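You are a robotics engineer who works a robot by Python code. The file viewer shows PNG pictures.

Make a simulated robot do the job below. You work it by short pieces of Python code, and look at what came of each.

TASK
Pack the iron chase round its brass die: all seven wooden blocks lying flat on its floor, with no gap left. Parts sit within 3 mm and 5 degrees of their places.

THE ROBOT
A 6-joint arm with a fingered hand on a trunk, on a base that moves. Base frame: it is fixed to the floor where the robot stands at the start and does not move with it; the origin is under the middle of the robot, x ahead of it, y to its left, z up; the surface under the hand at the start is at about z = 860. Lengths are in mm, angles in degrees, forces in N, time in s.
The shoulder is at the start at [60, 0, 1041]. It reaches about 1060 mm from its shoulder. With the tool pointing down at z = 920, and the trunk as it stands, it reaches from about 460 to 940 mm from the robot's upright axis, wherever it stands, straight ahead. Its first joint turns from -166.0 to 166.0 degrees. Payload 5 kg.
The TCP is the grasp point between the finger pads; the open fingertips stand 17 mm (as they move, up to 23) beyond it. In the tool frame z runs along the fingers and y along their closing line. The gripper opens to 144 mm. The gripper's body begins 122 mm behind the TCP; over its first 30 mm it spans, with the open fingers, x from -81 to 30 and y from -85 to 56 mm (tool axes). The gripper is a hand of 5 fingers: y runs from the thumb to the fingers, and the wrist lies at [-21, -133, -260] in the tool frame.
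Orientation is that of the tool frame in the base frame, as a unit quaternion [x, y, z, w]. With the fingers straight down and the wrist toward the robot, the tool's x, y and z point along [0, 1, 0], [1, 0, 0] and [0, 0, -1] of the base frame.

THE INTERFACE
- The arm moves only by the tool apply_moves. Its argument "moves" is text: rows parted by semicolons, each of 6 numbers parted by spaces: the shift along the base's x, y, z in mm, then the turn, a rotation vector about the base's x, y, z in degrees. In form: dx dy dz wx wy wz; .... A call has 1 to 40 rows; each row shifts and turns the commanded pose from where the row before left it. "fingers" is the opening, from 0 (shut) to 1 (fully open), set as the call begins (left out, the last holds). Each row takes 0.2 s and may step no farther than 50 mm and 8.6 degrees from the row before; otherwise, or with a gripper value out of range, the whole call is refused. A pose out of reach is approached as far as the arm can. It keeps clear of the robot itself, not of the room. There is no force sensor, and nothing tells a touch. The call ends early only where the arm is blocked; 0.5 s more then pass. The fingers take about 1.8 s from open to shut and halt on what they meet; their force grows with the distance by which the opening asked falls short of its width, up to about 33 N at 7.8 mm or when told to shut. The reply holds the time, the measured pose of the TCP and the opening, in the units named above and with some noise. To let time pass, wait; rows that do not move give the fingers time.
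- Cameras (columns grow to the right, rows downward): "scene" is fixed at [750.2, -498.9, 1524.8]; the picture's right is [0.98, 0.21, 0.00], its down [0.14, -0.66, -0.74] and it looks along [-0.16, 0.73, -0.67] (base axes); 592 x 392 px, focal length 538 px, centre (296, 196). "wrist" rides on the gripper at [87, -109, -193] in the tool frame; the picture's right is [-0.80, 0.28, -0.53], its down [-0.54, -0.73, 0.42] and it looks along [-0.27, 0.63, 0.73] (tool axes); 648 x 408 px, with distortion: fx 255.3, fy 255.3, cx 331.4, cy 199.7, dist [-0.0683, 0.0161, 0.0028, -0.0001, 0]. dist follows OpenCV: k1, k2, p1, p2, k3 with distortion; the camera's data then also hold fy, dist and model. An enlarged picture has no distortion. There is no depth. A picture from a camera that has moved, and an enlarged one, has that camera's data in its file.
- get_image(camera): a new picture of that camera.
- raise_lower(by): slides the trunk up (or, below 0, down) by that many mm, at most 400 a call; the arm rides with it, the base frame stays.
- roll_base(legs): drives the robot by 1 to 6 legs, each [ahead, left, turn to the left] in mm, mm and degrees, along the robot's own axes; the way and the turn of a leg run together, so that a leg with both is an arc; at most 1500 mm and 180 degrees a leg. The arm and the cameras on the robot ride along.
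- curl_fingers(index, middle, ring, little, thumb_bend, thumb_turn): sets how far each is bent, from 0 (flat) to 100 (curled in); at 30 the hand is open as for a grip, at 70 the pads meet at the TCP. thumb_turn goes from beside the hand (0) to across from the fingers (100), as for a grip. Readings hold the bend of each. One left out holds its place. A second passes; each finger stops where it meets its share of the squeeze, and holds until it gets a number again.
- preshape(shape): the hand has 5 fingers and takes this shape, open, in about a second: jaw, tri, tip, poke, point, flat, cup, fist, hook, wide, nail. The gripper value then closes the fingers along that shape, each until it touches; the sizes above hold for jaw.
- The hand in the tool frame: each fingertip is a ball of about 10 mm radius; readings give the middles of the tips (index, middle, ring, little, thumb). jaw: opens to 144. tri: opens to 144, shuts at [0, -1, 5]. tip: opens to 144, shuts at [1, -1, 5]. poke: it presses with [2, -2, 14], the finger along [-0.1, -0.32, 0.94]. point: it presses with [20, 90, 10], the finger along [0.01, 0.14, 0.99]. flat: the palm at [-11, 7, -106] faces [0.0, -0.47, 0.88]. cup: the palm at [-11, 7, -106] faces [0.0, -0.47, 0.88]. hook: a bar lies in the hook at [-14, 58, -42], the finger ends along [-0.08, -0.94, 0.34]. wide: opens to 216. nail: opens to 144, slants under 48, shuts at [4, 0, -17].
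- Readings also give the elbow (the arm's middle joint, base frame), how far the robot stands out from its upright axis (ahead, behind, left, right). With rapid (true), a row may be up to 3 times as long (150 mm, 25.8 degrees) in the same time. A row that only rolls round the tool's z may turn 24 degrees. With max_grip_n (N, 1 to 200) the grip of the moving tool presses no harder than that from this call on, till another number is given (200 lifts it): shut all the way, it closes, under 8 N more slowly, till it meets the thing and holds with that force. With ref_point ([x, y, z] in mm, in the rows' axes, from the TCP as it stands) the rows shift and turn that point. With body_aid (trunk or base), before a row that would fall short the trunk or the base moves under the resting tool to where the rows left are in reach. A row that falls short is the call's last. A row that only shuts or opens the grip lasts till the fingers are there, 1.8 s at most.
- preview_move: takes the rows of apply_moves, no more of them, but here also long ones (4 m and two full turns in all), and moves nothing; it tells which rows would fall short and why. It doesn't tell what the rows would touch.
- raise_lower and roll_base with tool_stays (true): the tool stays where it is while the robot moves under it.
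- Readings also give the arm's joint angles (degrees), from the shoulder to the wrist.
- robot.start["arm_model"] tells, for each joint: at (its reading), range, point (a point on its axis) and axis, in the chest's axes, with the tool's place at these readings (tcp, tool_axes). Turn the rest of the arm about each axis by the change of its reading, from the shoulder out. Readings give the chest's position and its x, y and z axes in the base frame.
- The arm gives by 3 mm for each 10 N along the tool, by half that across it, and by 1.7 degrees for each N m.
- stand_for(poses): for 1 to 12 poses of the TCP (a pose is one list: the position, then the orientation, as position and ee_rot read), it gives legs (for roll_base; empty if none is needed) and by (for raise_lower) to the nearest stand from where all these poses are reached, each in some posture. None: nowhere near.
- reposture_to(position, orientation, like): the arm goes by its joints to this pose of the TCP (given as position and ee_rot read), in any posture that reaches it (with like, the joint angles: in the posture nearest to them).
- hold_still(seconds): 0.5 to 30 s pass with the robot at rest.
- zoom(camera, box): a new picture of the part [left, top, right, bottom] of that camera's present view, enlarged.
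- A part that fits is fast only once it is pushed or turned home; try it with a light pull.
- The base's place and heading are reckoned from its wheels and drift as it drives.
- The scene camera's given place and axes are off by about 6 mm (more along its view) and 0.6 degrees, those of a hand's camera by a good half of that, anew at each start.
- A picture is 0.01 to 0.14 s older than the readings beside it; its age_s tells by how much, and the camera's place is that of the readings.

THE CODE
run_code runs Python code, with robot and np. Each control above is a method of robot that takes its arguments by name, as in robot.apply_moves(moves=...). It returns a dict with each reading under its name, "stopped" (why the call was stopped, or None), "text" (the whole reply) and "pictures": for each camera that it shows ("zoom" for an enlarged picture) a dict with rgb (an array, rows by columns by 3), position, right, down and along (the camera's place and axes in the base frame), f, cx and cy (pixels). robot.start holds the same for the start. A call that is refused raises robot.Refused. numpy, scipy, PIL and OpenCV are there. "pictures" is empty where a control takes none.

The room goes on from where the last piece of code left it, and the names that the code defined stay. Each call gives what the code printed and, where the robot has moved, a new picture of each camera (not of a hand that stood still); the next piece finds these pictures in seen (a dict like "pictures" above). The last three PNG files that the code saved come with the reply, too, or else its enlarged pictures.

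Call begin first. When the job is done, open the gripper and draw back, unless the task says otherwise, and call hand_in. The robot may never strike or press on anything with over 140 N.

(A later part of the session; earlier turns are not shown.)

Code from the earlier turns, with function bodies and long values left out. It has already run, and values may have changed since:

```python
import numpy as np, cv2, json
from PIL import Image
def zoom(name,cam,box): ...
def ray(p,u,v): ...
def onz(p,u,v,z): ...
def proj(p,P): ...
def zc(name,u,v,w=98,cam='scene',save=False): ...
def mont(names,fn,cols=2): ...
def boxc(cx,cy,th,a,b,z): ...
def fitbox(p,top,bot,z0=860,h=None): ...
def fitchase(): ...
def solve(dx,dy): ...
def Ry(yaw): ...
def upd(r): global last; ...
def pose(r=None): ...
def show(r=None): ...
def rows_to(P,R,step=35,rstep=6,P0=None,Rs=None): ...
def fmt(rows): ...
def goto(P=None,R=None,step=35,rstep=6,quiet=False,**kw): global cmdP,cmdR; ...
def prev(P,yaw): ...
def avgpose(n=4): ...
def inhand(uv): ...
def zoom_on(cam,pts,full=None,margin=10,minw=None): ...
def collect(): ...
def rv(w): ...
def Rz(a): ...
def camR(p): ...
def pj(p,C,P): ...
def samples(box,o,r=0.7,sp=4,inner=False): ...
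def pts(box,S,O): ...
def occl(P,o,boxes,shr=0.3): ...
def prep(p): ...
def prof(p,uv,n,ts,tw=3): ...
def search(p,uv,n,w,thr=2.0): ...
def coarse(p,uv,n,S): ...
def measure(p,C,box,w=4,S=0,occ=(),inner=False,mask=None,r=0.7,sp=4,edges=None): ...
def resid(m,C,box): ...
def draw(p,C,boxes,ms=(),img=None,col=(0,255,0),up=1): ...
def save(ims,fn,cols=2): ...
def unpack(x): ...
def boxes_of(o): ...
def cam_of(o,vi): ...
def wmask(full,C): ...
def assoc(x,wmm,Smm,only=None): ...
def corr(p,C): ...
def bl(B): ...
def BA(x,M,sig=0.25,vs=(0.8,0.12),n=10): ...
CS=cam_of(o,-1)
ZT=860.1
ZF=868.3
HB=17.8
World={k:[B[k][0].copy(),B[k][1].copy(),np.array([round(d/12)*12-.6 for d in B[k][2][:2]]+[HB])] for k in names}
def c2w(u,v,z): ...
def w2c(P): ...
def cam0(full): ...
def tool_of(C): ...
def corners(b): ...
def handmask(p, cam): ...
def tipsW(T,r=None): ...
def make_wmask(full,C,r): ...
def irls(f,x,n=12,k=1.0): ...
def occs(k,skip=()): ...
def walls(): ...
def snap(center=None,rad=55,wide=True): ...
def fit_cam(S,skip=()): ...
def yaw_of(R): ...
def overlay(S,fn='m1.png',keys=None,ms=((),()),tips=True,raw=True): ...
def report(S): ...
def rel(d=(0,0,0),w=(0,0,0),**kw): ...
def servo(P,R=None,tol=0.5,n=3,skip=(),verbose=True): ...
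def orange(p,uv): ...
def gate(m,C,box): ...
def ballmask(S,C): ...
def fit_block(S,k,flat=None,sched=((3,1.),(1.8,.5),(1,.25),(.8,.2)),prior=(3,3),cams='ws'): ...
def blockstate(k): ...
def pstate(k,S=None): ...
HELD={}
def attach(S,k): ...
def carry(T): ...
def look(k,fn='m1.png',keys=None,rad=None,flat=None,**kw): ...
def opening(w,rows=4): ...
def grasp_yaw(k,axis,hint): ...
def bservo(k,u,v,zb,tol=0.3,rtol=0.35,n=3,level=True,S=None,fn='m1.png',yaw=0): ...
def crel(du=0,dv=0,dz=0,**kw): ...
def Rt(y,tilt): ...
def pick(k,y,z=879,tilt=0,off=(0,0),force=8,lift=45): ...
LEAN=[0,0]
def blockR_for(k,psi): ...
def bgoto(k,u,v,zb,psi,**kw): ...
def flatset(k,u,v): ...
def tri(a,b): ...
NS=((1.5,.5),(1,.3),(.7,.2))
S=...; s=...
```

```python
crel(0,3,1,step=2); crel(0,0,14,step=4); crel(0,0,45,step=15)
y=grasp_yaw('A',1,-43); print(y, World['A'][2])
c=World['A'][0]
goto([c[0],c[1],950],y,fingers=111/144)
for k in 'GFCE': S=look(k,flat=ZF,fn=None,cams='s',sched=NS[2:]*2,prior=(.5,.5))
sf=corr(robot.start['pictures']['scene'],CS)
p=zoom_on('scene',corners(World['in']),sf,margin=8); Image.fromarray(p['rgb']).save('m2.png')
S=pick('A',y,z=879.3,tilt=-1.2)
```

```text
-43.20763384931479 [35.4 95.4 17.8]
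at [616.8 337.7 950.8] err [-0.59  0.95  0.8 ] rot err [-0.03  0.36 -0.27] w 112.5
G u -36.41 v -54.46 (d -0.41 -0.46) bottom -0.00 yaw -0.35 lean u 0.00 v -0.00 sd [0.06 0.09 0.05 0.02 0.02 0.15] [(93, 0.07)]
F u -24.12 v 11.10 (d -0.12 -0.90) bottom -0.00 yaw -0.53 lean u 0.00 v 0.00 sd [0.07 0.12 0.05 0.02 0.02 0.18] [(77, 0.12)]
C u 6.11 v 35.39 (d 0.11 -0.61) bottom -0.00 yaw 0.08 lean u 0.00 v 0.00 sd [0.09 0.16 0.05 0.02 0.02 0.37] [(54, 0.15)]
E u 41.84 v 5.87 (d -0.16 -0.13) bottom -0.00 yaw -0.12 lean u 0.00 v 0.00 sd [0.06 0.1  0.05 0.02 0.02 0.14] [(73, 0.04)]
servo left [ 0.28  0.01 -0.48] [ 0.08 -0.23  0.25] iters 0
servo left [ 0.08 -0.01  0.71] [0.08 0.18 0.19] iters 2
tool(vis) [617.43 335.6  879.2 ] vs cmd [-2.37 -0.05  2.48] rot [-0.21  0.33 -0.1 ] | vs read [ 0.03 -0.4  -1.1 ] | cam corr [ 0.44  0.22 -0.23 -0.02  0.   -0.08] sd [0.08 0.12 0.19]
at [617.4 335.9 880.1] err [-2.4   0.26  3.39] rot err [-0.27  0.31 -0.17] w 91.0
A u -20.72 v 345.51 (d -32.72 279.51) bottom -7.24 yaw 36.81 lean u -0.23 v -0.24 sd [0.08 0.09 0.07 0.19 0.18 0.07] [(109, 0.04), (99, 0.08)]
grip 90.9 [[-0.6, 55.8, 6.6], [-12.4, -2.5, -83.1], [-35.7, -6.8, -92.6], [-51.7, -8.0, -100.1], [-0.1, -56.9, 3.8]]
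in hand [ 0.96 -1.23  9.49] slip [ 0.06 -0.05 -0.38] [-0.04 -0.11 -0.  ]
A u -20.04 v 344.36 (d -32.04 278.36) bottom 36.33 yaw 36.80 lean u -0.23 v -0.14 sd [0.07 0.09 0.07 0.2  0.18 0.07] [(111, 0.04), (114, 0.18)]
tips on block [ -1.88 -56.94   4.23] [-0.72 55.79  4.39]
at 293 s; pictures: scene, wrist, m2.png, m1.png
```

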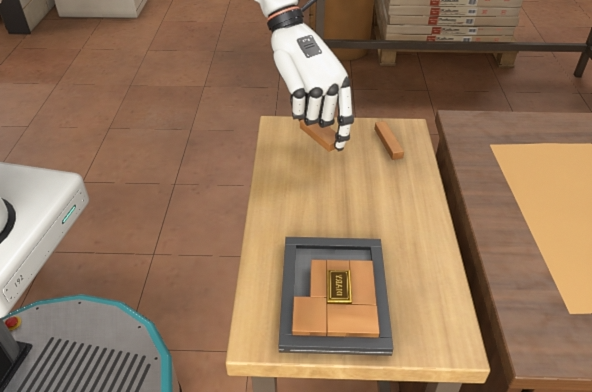

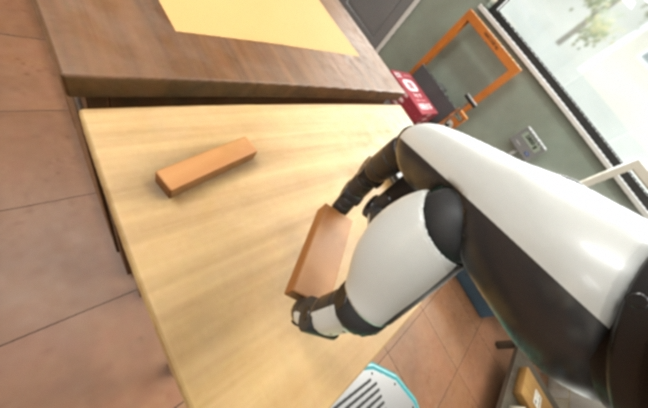

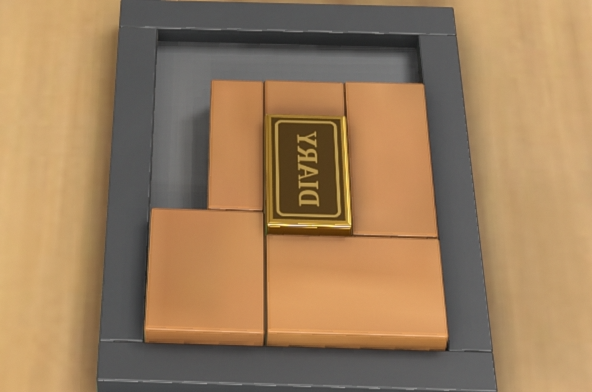

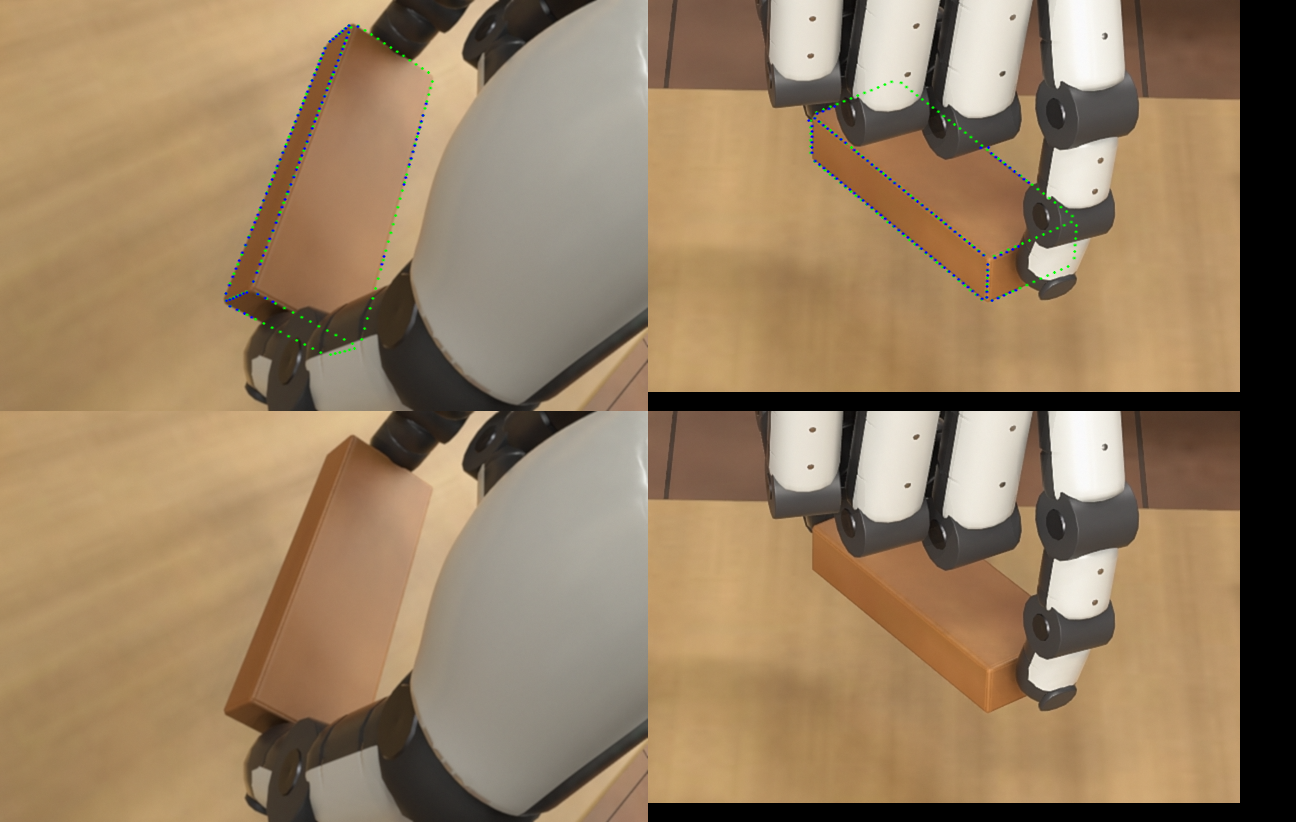

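```python
rel((0,0,20),quiet=True)
LEAN[:]=[-3.2,0]
bgoto('A',11,69,55,10)
bgoto('A',11,69,32,10,step=8)
S=bservo('A',11,69,32,tol=1,rtol=.25,fn=None,n=2)
crel(0,0,-12,step=4); S=look('A',prior=(.7,1),fn=None,sched=NS)
s=blockstate('A'); crel(11-s['u'],68.3-s['v'],14.3-s['zb'],step=1.5,w=(0,0,-s['yaw'])); S=look('A',prior=(.7,1),fn=None,sched=NS)
overlay(S,keys=['A','F','E','C','die','in'],ms=S['bm'],tips=False); report(S); print([w2c(t)-[0,0,ZF] for t in tipsW(S['T'])[[0,4]]])
```

```text
at [699.   67.4 941.6] err [ 1.82 -2.18 -0.16] rot err [-0.06 -0.09  0.12] w 90.6
at [695.7  67.3 919.8] err [-1.48 -2.28  1.04] rot err [-0.05 -0.1   0.04] w 90.6
in hand [ 1.03 -1.35  9.63] slip [ 0.08 -0.12  0.14] [ 0.14 -0.34 -0.14]
A u 9.36 v 68.41 (d -2.64 2.41) bottom 32.25 yaw 0.12 lean u -3.27 v 0.57 sd [0.07 0.05 0.07 0.22 0.13 0.07] [(118, 0.04), (110, 0.07)]
in hand [ 1.14 -1.28  9.64] slip [0.11 0.07 0.01] [-0.01 -0.01  0.13]
A u 11.22 v 69.71 (d -0.78 3.71) bottom 32.76 yaw -0.01 lean u -3.18 v 0.11 sd [0.07 0.05 0.07 0.22 0.13 0.07] [(120, 0.04), (113, 0.05)]
in hand [ 1.11 -1.27  9.71] slip [-0.03  0.01  0.07] [0.02 0.03 0.01]
A u 11.39 v 68.95 (d -0.61 2.95) bottom 32.54 yaw -0.02 lean u -3.17 v 0.07 sd [0.07 0.05 0.07 0.22 0.13 0.07] [(119, 0.04), (112, 0.06)]
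in hand [ 1.15 -1.25  9.68] slip [ 0.03  0.02 -0.03] [-0.15  0.02  0.04]
A u 11.99 v 70.40 (d -0.01 4.40) bottom 20.69 yaw -0.06 lean u -3.30 v 0.07 sd [0.07 0.05 0.07 0.23 0.13 0.07] [(119, 0.05), (112, 0.06)]
in hand [ 1.05 -1.06 10.09] slip [-0.09  0.19  0.42] [-0.59  0.17 -0.19]
A u 11.05 v 67.01 (d -0.95 1.01) bottom 14.36 yaw 0.14 lean u -3.89 v -0.10 sd [0.07 0.05 0.08 0.22 0.14 0.07] [(120, 0.06), (91, 0.13)]
tool(vis) [697.38  67.46 901.7 ] vs cmd [-0.64  0.1   2.36] rot [-0.42 -0.24  0.03] | vs read [-0.72  0.76 -1.  ] | cam corr [ 0.    1.04  0.35 -0.12 -0.13 -0.05] sd [0.07 0.06 0.18]
[array([67.44, 64.99, 31.34]), array([-45.11,  66.2 ,  25.  ])]
at 303 s; pictures: scene, wrist, m1.png
```

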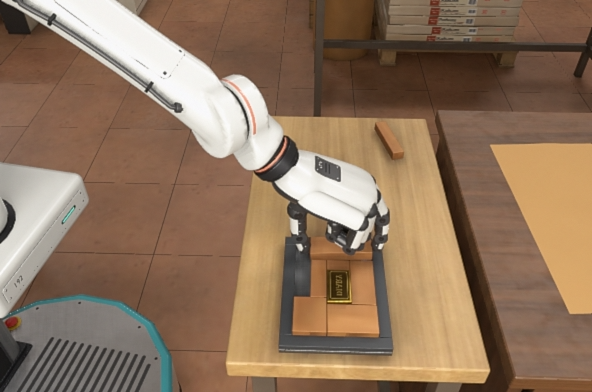

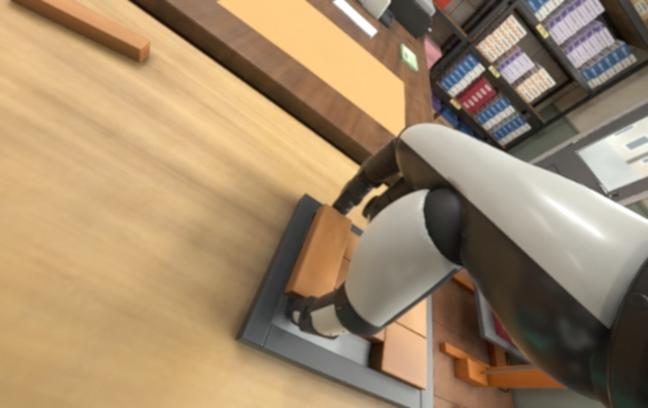

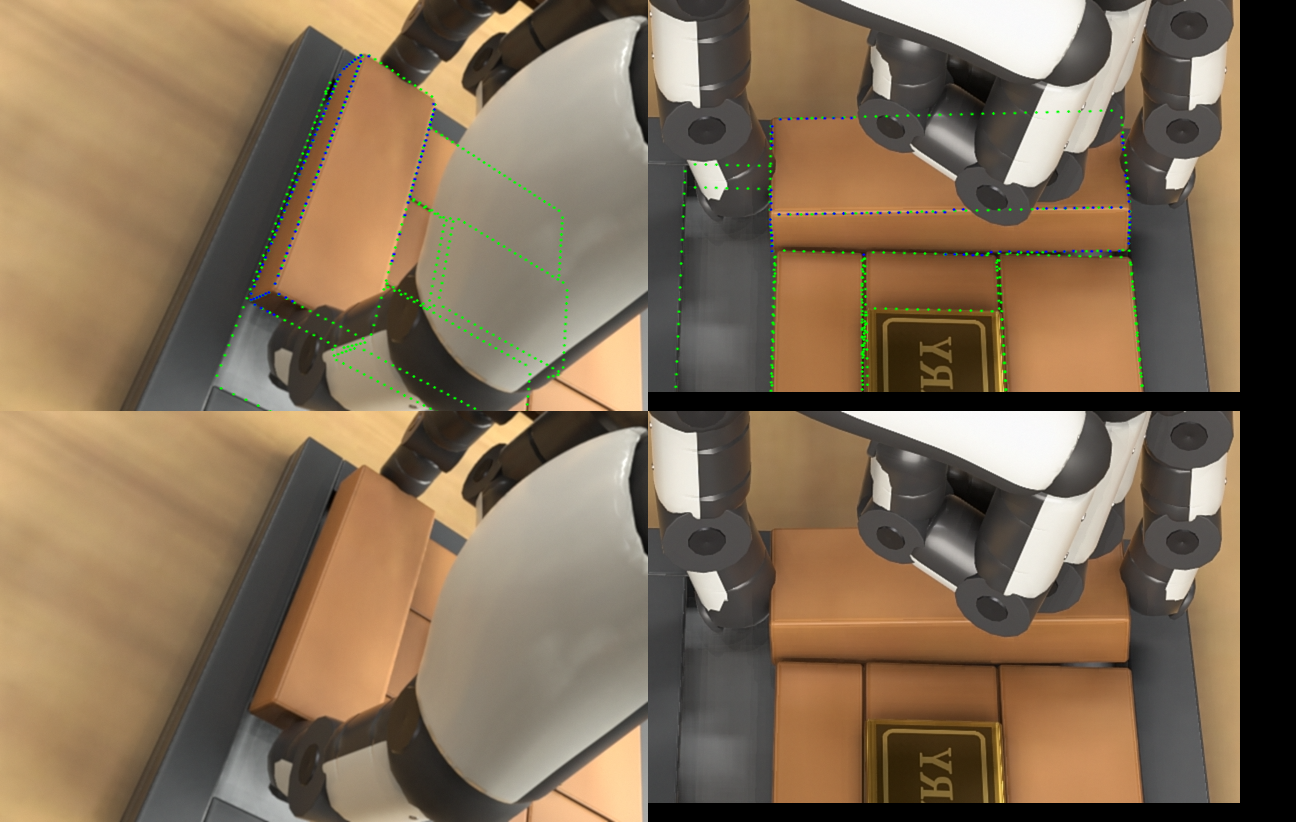

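```python
for i in range(4):
    s=blockstate('A')
    if s['v']<65.8: break
    crel(11-s['u'],65.1-s['v'],13.8-s['zb'],step=1)
    S=look('A',prior=(.7,1),fn=None,sched=NS)
s=blockstate('A')
if s['v']<65.8:
    crel(0,-0.3,-5,step=1.2); S=look('A',prior=(.7,1),fn=None,sched=NS)
overlay(S,keys=['A','F','E','C','die','in'],ms=S['bm'],tips=False); report(S); print([w2c(t)-[0,0,ZF] for t in tipsW(S['T'])[[0,4]]])
```

```text
in hand [ 1.27 -1.14  9.86] slip [ 0.22 -0.07 -0.23] [0.17 0.42 0.14]
A u 10.26 v 65.23 (d -1.74 -0.77) bottom 12.76 yaw 0.08 lean u -3.81 v -0.58 sd [0.08 0.05 0.1  0.24 0.15 0.08] [(122, 0.06), (70, 0.14)]
in hand [ 1.49 -1.03 10.15] slip [0.22 0.1  0.28] [ 0.01  0.03 -0.05]
A u 10.50 v 65.27 (d -1.50 -0.73) bottom 8.27 yaw 0.14 lean u -3.70 v -0.57 sd [0.08 0.05 0.09 0.24 0.15 0.08] [(125, 0.06), (66, 0.14)]
tool(vis) [697.19  65.21 895.66] vs cmd [-1.16  0.03  1.88] rot [-0.41 -0.22  0.08] | vs read [-0.21  0.01 -0.34] | cam corr [-0.65 -0.36  0.02 -0.06 -0.14 -0.03] sd [0.09 0.06 0.23]
[array([66.47, 64.96, 26.47]), array([-45.61,  65.06,  19.19])]
at 305 s; pictures: scene, wrist, m1.png
```

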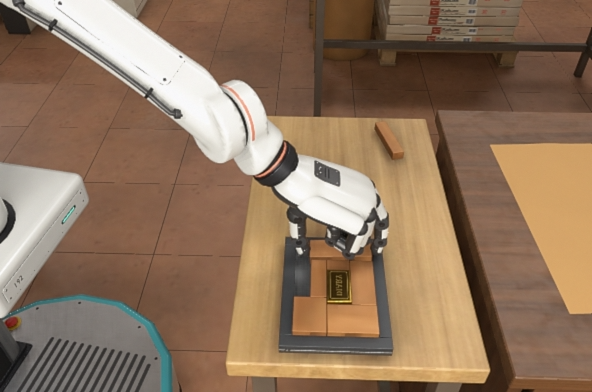

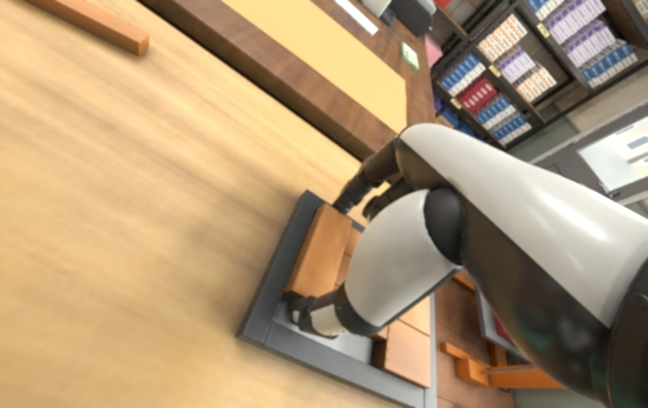

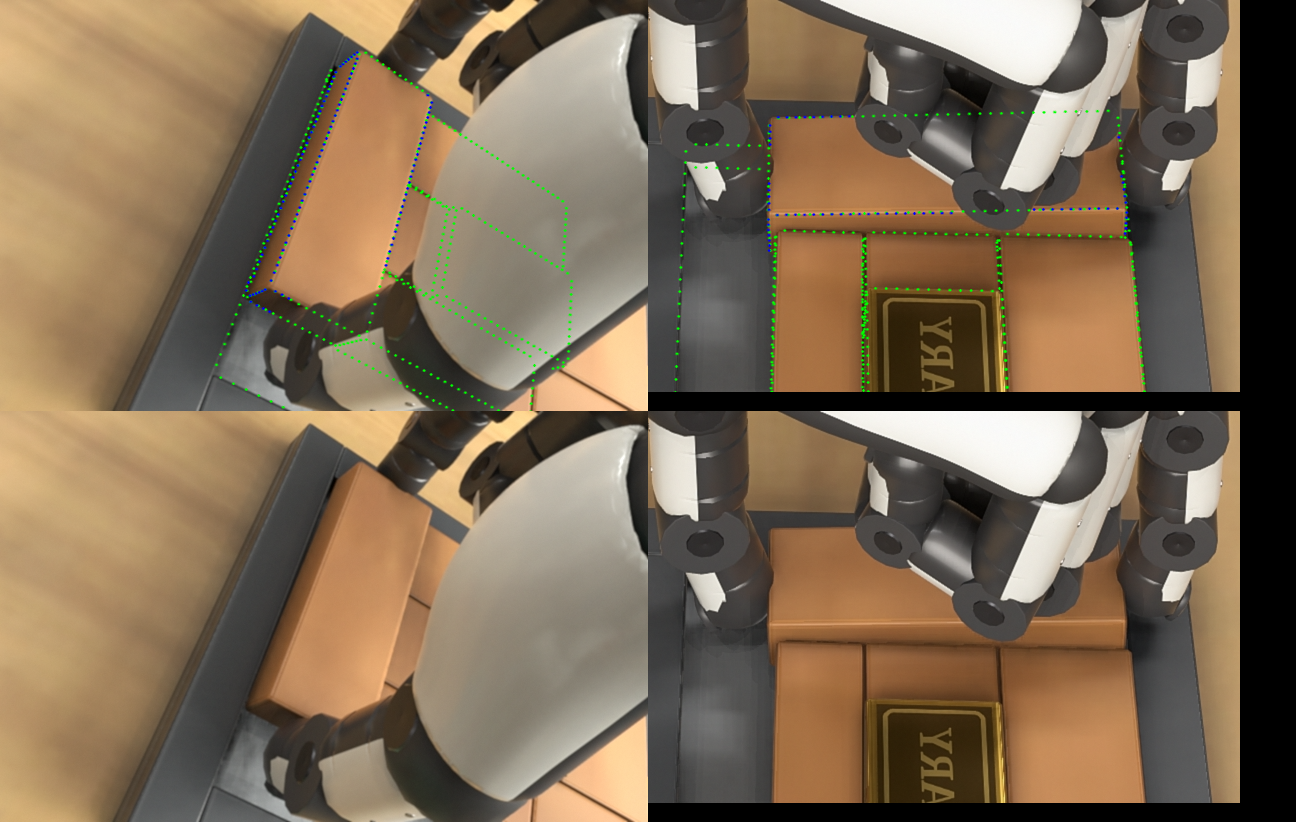

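```python
s=blockstate('A'); crel(0.4,0.3,4.4-s['zb'],step=1.2); S=look('A',prior=(.7,1),fn=None,sched=NS)
s=blockstate('A'); crel(12-s['u'],0.2,4.1-s['zb'],step=1); S=look('A',prior=(.7,1),fn=None,sched=NS)
overlay(S,keys=['A','F','E','C','die','in'],ms=S['bm'],tips=True); report(S); print([w2c(t)-[0,0,ZF] for t in tipsW(S['T'])[[0,4]]])
```

```text
in hand [ 1.34 -0.96 10.25] slip [-0.15  0.07  0.1 ] [-0.07 -0.33  0.11]
A u 10.96 v 65.29 (d -1.04 -0.71) bottom 4.57 yaw -0.02 lean u -3.79 v -0.21 sd [0.1  0.07 0.1  0.28 0.16 0.09] [(105, 0.1), (65, 0.17)]
in hand [ 1.32 -1.11  9.97] slip [-0.02 -0.15 -0.28] [ 0.03 -0.05  0.  ]
A u 11.03 v 65.40 (d -0.97 -0.60) bottom 3.27 yaw -0.02 lean u -3.76 v -0.20 sd [0.1  0.07 0.1  0.29 0.16 0.09] [(94, 0.07), (65, 0.15)]
tool(vis) [697.74  65.6  890.49] vs cmd [-1.94 -0.32  1.05] rot [-0.39 -0.24  0.07] | vs read [-0.06  0.2  -0.11] | cam corr [ 0.31 -1.27  0.64 -0.05 -0.2  -0.05] sd [0.08 0.06 0.22]
[array([67.23, 64.14, 20.62]), array([-44.99,  65.38,  14.  ])]
at 308 s; pictures: scene, wrist, m1.png
```

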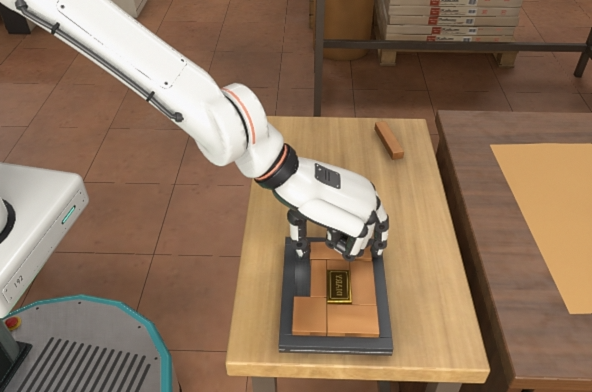

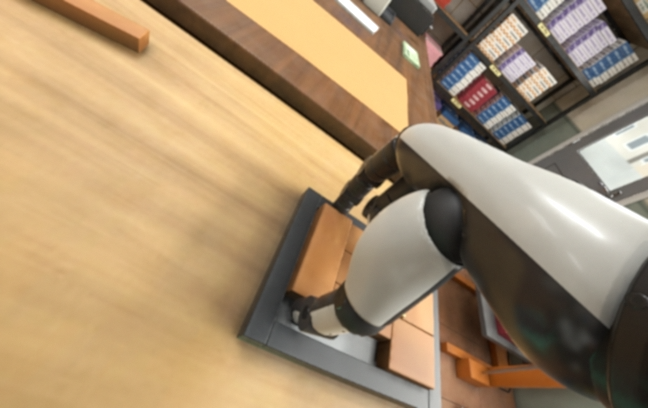

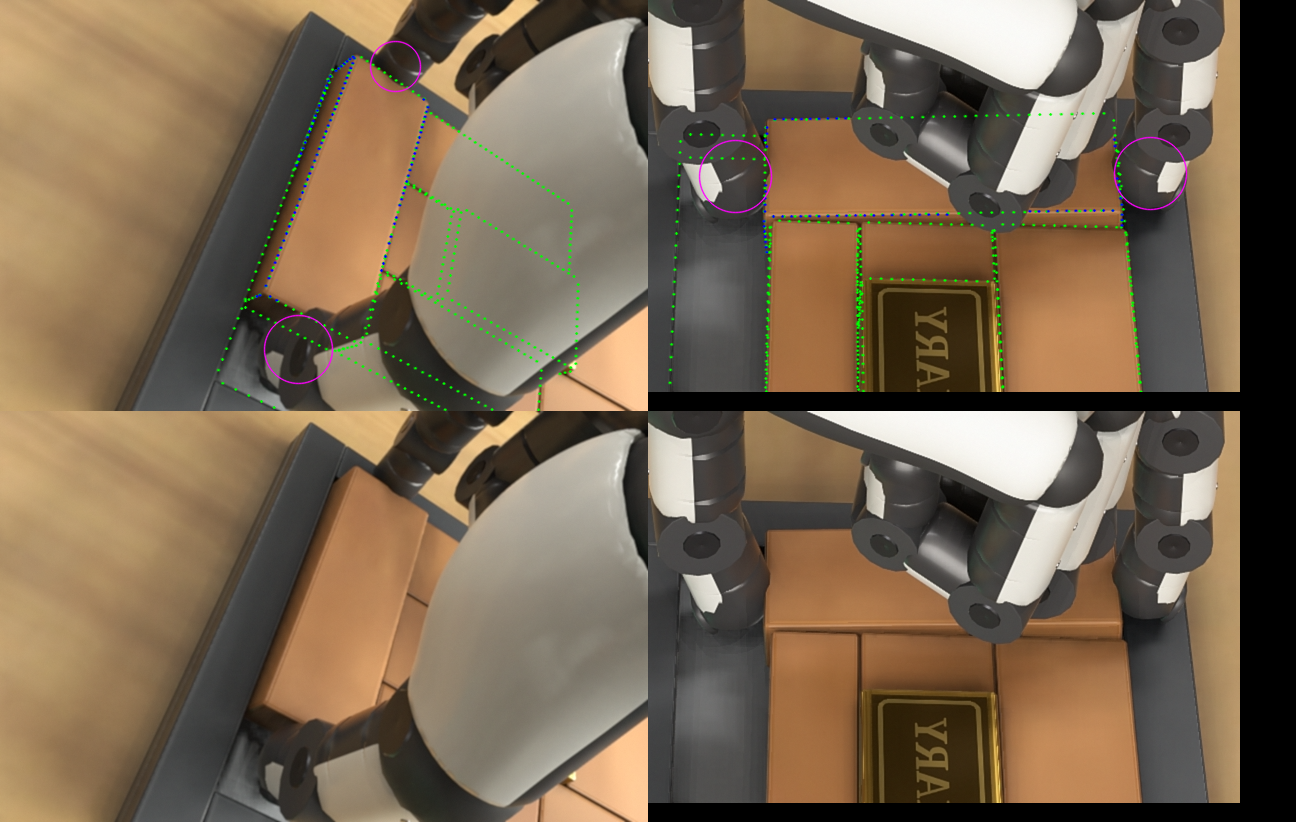

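```python
crel(0.3,0,1.2)
opening(101); HELD.clear()
flatset('A',11.7,65.5)
S=look('A',flat=ZF,keys=['A','F','E','C','die','in'],sched=NS); print([w2c(t)-[0,0,ZF] for t in tipsW(S['T'])[[0,4]]])
```

```text
opening 101.4 [[-0.6, 60.1, 5.8], [-12.4, -5.8, -66.8], [-0.2, -62.0, 4.0]]
A u 12.53 v 65.55 (d 0.53 -0.45) bottom -0.06 yaw -0.05 lean u -0.00 v 0.00 sd [0.07 0.05 0.04 0.02 0.02 0.1 ] [(88, 0.13), (84, 0.18)]
[array([72.8 , 63.61, 23.45]), array([-49.04,  64.77,  15.32])]
at 311 s; pictures: scene, wrist, m1.png
```

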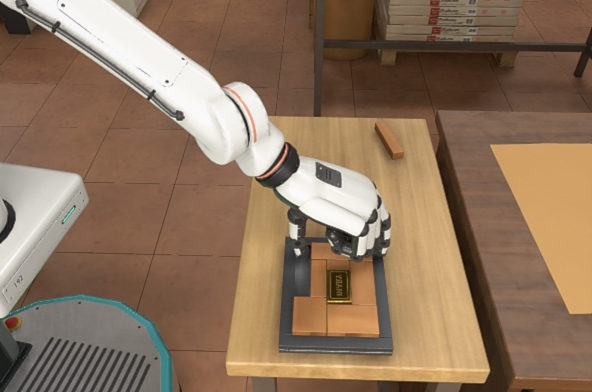

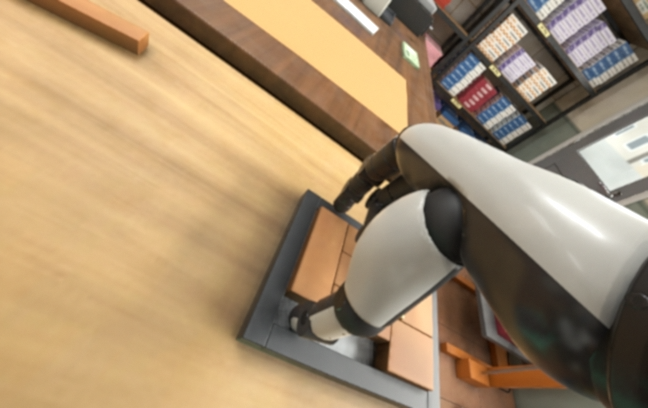

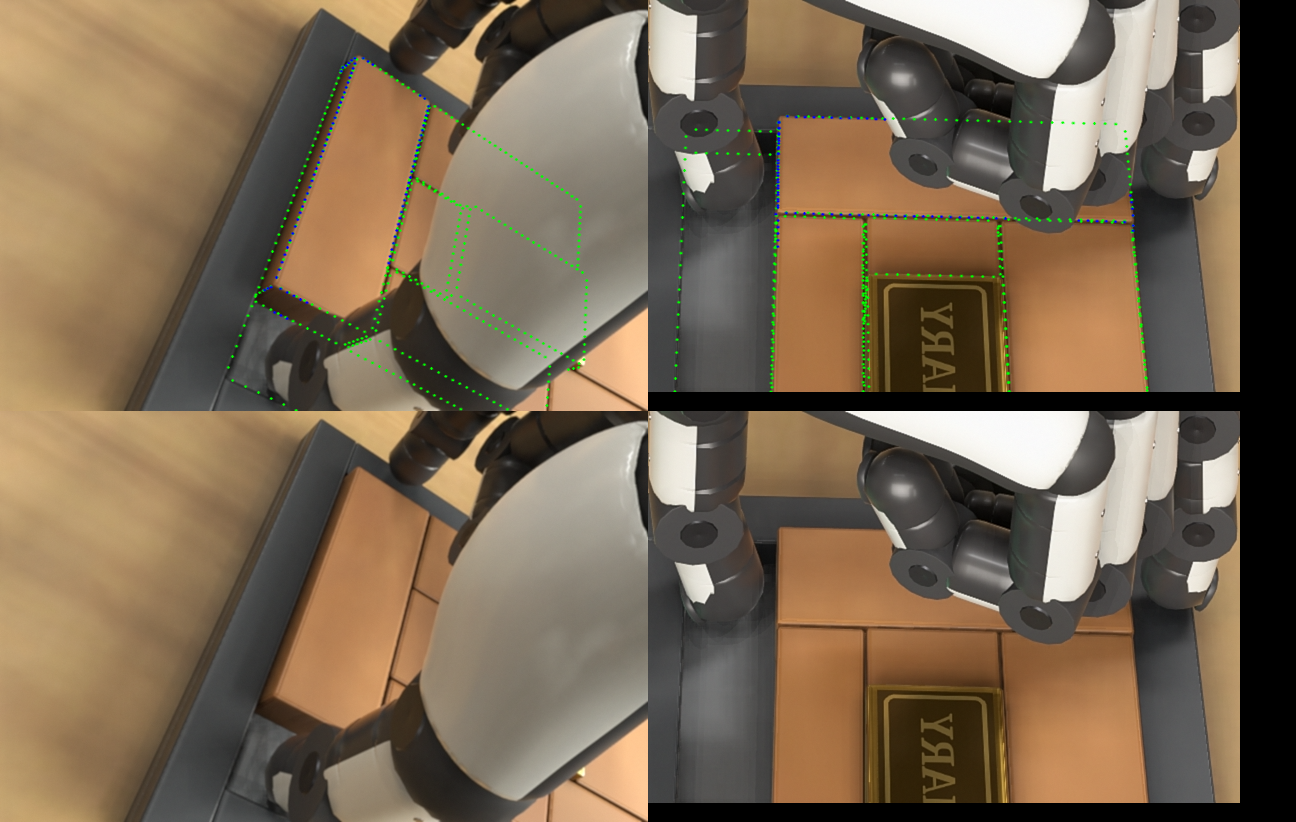

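```python
crel(0.5,0,14,step=3); crel(0,0,45,step=15)
y=grasp_yaw('B',0,25); print(y, World['B'][2])
c=World['B'][0]
goto([c[0],c[1],945],y,fingers=42/144)
S=look('B',flat=ZT,fn=None)
S=pick('B',y,z=879,tilt=-1.5,lift=35)
```

```text
24.94666813389297 [ 23.4 107.4  17.8]
at [747.3 402.3 946.2] err [0.51 0.7  1.2 ] rot err [-0.19  0.12 -0.13] w 42.6
B u 118.23 v 385.43 (d 166.23 355.43) bottom -8.19 yaw 15.47 lean u 0.00 v 0.00 sd [0.05 0.07 0.05 0.02 0.02 0.08] [(105, 0.23), (149, 0.44)]
servo left [-0.4  -0.23  0.14] [ 0.1   0.05 -0.01] iters 1
servo left [-1.08 -0.79  0.75] [-0.39 -0.08 -0.07] iters 2
tool(vis) [748.5  401.61 878.63] vs cmd [-1.07  0.65  1.17] rot [-0.11 -0.03  0.3 ] | vs read [ 0.4  -0.99  0.53] | cam corr [-0.5  -0.93  0.98 -0.06 -0.04  0.16] sd [0.41 0.11 0.69]
at [748.  402.6 877.8] err [-1.58  1.65  0.33] rot err [-0.05 -0.07  0.13] w 20.6
B u 119.45 v 386.49 (d 167.45 356.49) bottom -8.12 yaw 16.31 lean u -1.14 v 0.29 sd [0.09 0.09 0.13 0.19 0.33 0.11] [(73, 0.16), (112, 0.11)]
grip 19.4 [[1.5, 18.1, 5.3], [-11.7, -3.3, -83.4], [-35.3, -6.2, -93.5], [-52.0, -7.9, -100.4], [0.4, -21.5, 4.5]]
in hand [ 0.01 -2.08  8.89] slip [-0.11 -0.26  0.54] [-0.13  0.39  0.63]
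B u 118.52 v 385.58 (d 166.52 355.58) bottom 27.36 yaw 15.69 lean u -1.22 v -0.15 sd [0.08 0.08 0.11 0.17 0.3  0.1 ] [(76, 0.07), (111, 0.07)]
tips on block [19.67  0.25  3.72] [-19.43   0.66   4.28]
at 330 s; pictures: scene, wrist, m1.png
```

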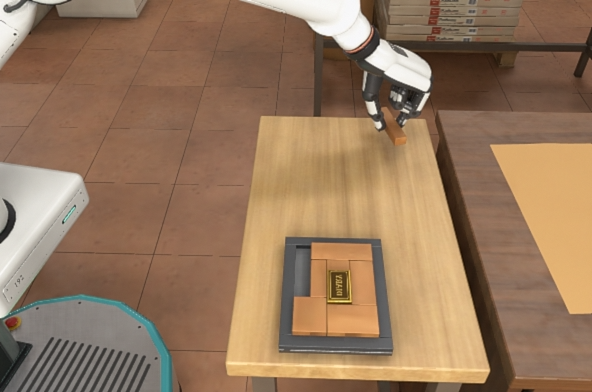

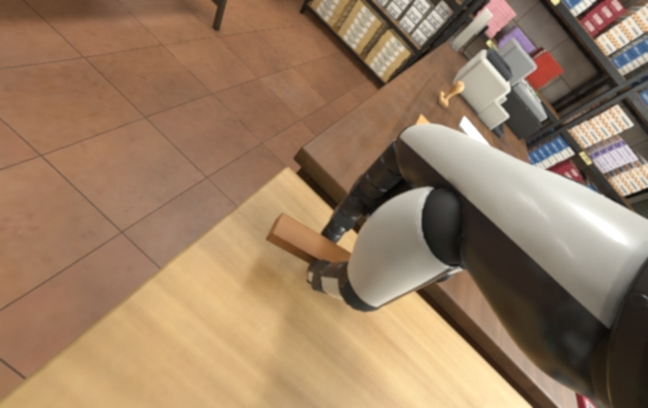

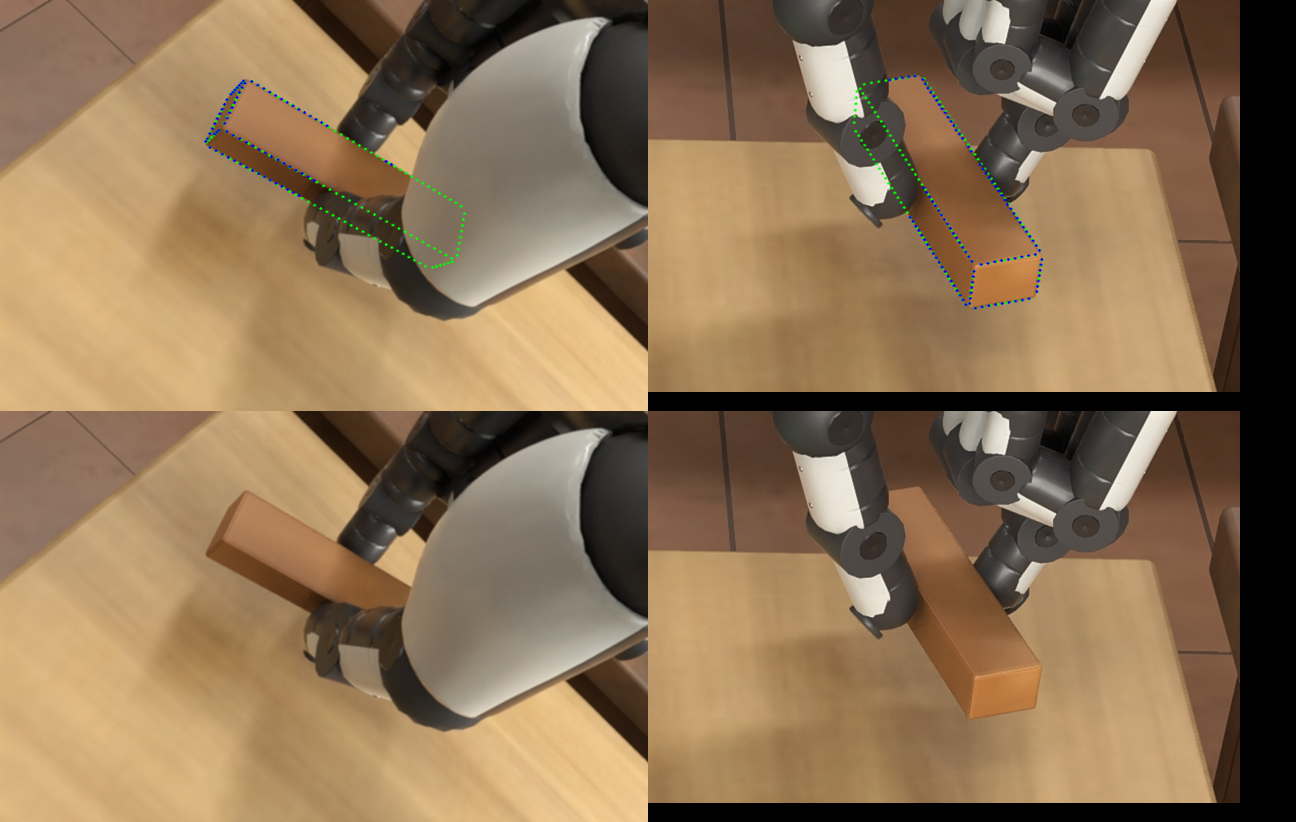

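```python
Rb=Rz(np.degrees(np.arctan2(World['B'][1][1,0],World['B'][1][0,0]))+25)
Rtool=Rb@HELD['B'][1].T
P=np.array([715,205,ZT+HB/2+30])-Rtool@HELD['B'][0]
goto(P,Rtool); rel((0,0,-22),step=6,quiet=True)
S=look('B',fn=None)
dz=World['B'][0][2]-HB/2-ZT
rel((0,0,-(dz-0.5)),step=2,quiet=True)
S=look('B',fn=None)
opening(36); HELD.clear()
rel((0,0,15),step=5,quiet=True); rel((0,0,35),step=15,quiet=True)
y=grasp_yaw('B',1,-40); print(y)
goto(None,y,fingers=123/144)
S=look('B',flat=ZT)
```

```text
at [714.9 206.1 911.1] err [-1.47 -0.4   3.19] rot err [ 0.14 -0.45  0.09] w 18.5
in hand [ 0.01 -2.11  8.94] slip [ 0.   -0.02  0.04] [1.8  0.67 1.58]
B u 51.99 v 199.79 (d 99.99 169.79) bottom 0.79 yaw 39.04 lean u 1.97 v 0.69 sd [0.08 0.1  0.17 0.32 0.27 0.14] [(77, 0.07), (106, 0.18)]
in hand [-0.14 -1.22  9.52] slip [-0.15  0.89  0.58] [ 0.11 -0.43 -0.69]
B u 52.62 v 200.70 (d 100.62 170.70) bottom -8.40 yaw 39.76 lean u 1.77 v 1.06 sd [0.12 0.11 0.19 0.29 0.3  0.17] [(78, 0.08), (109, 0.11)]
opening 35.9 [[0.6, 28.5, 5.8], [-12.3, -5.9, -68.1], [-0.6, -30.1, 3.4]]
-40.13083490494324
at [713.9 208.  929.8] err [-2.47  1.5   2.39] rot err [ 0.06  0.15 -0.22] w 123.9
B u 52.59 v 199.92 (d 100.59 169.92) bottom -8.26 yaw 40.77 lean u 0.00 v -0.00 sd [0.06 0.05 0.04 0.02 0.02 0.06] [(158, 0.11), (168, 0.11)]
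at 343 s; pictures: scene, wrist, m1.png
```

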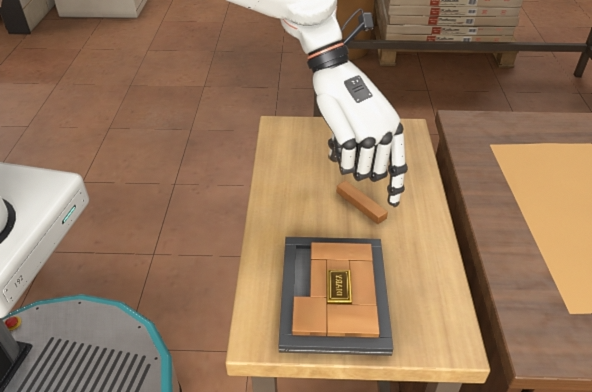

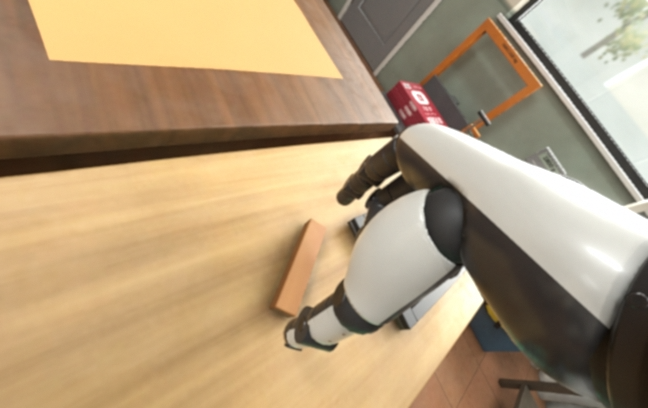

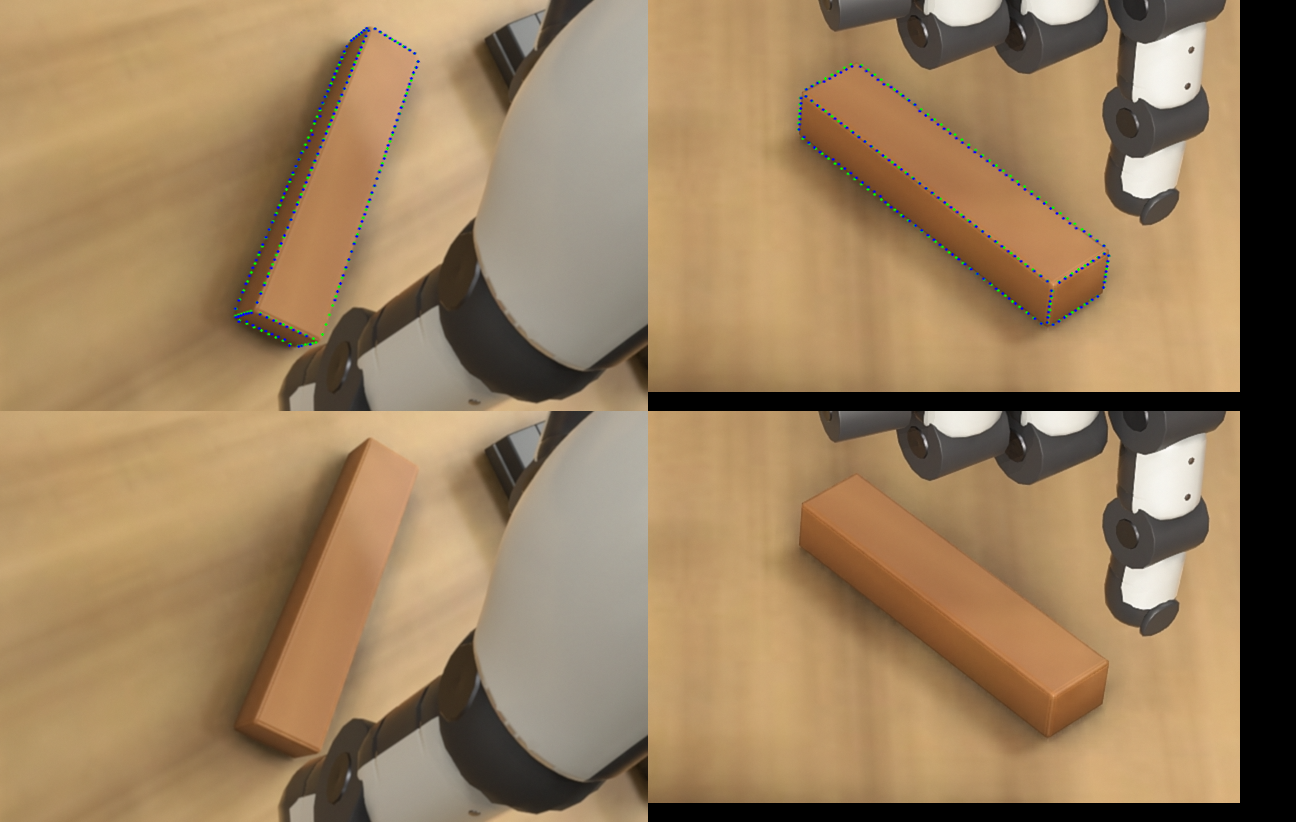

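```python
y=grasp_yaw('B',1,-40)
S=pick('B',y,z=880.6,tilt=-0.8)
```

```text
servo left [-0.11 -0.79  0.36] [-0.25 -0.16 -0.26] iters 1
servo left [-0.49 -0.05 -0.4 ] [-0.3  -0.19 -0.28] iters 0
tool(vis) [714.77 207.5  881.42] vs cmd [-1.29  1.15  2.13] rot [-0.01  0.03  0.1 ] | vs read [-1.23 -0.5  -0.58] | cam corr [ 0.18  0.01 -0.37 -0.03  0.04  0.06] sd [0.1  0.28 0.49]
at [715.9 208.  882.1] err [-0.16  1.65  2.82] rot err [-0.02  0.02 -0.01] w 107.7
B u 51.03 v 200.39 (d 99.03 170.39) bottom -7.19 yaw 40.70 lean u -0.32 v -0.38 sd [0.08 0.08 0.07 0.21 0.2  0.07] [(114, 0.03), (96, 0.05)]
grip 107.3 [[0.1, 61.0, 5.8], [-12.4, -3.5, -83.9], [-34.8, -7.1, -92.3], [-51.9, -7.9, -100.2], [0.0, -63.9, 4.7]]
in hand [-1.26 -1.59 12.88] slip [-0.16  0.07  0.09] [-0.06 -0.35 -0.04]
B u 51.89 v 200.52 (d 99.89 170.52) bottom 35.73 yaw 40.69 lean u -0.04 v -0.19 sd [0.08 0.08 0.07 0.21 0.2  0.07] [(114, 0.04), (102, 0.14)]
tips on block [  1.7  -62.5    7.71] [ 0.93 62.4   7.54]
at 357 s; pictures: scene, wrist, m1.png
```

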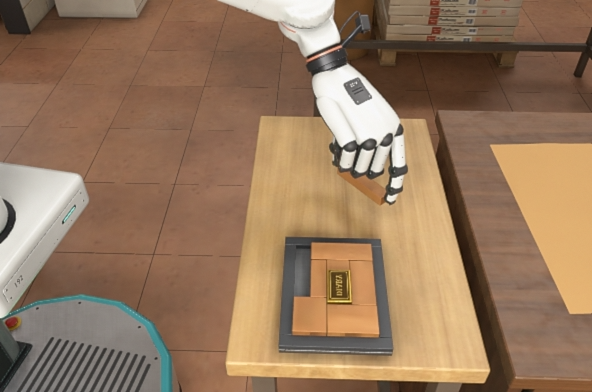

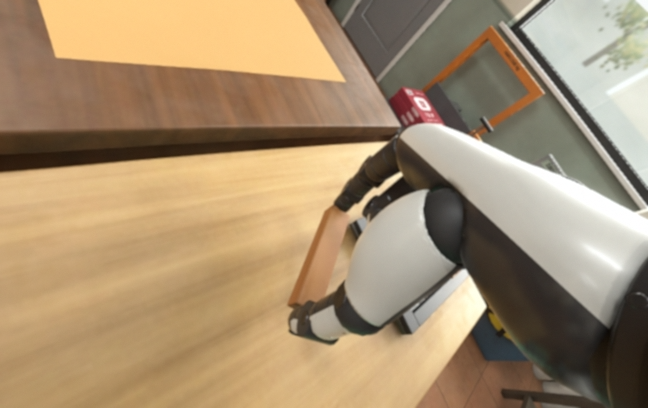

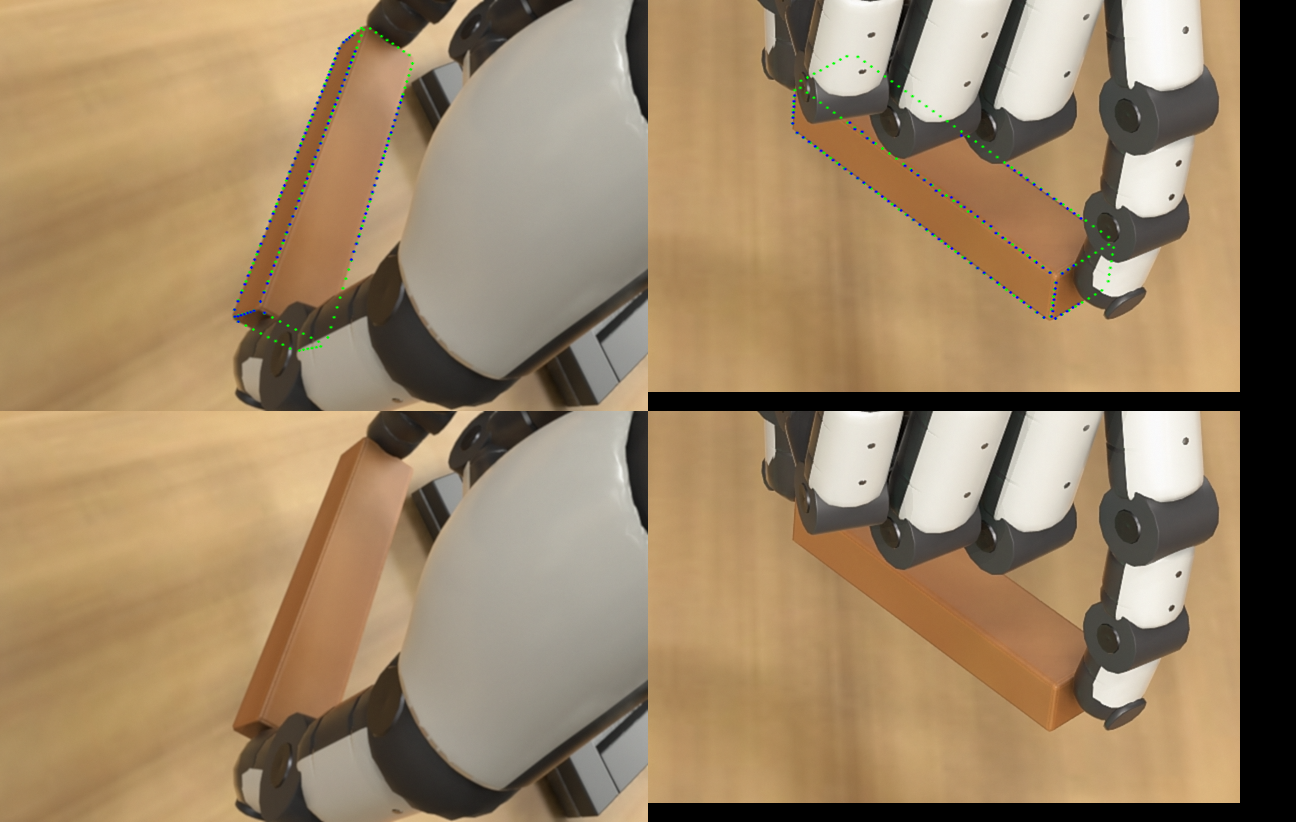

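```python
h0=HELD['B'][0].copy()
upd(robot.hold_still(seconds=6)); S=look('B',fn=None)
if abs(HELD['B'][0]-h0).max()<0.4:
    rel((0,0,8),quiet=True)
    LEAN[:]=[0,3.5]
    bgoto('B',-50.5,32,42,-80,step=15,rstep=3)
    bgoto('B',-50.5,32,30,-80,step=6)
    S=bservo('B',-50.5,32,30,tol=1,rtol=.2,fn=None,n=2)
    overlay(S,keys=['B','A','F','G','in'],ms=S['bm'],tips=True); report(S); print([w2c(t)-[0,0,ZF] for t in tipsW(S['T'])[[0,4]]])
```

```text
in hand [-1.24 -1.91 12.47] slip [ 0.01 -0.32 -0.4 ] [-0.23 -0.06 -0.61]
B u 51.67 v 200.83 (d 99.67 170.83) bottom 36.12 yaw 41.29 lean u -0.14 v 0.03 sd [0.08 0.08 0.07 0.22 0.2  0.07] [(114, 0.04), (102, 0.13)]
at 363 s; pictures: scene, wrist, 1348_zoom.png, 1349_zoom.png, 1350_zoom.png
```

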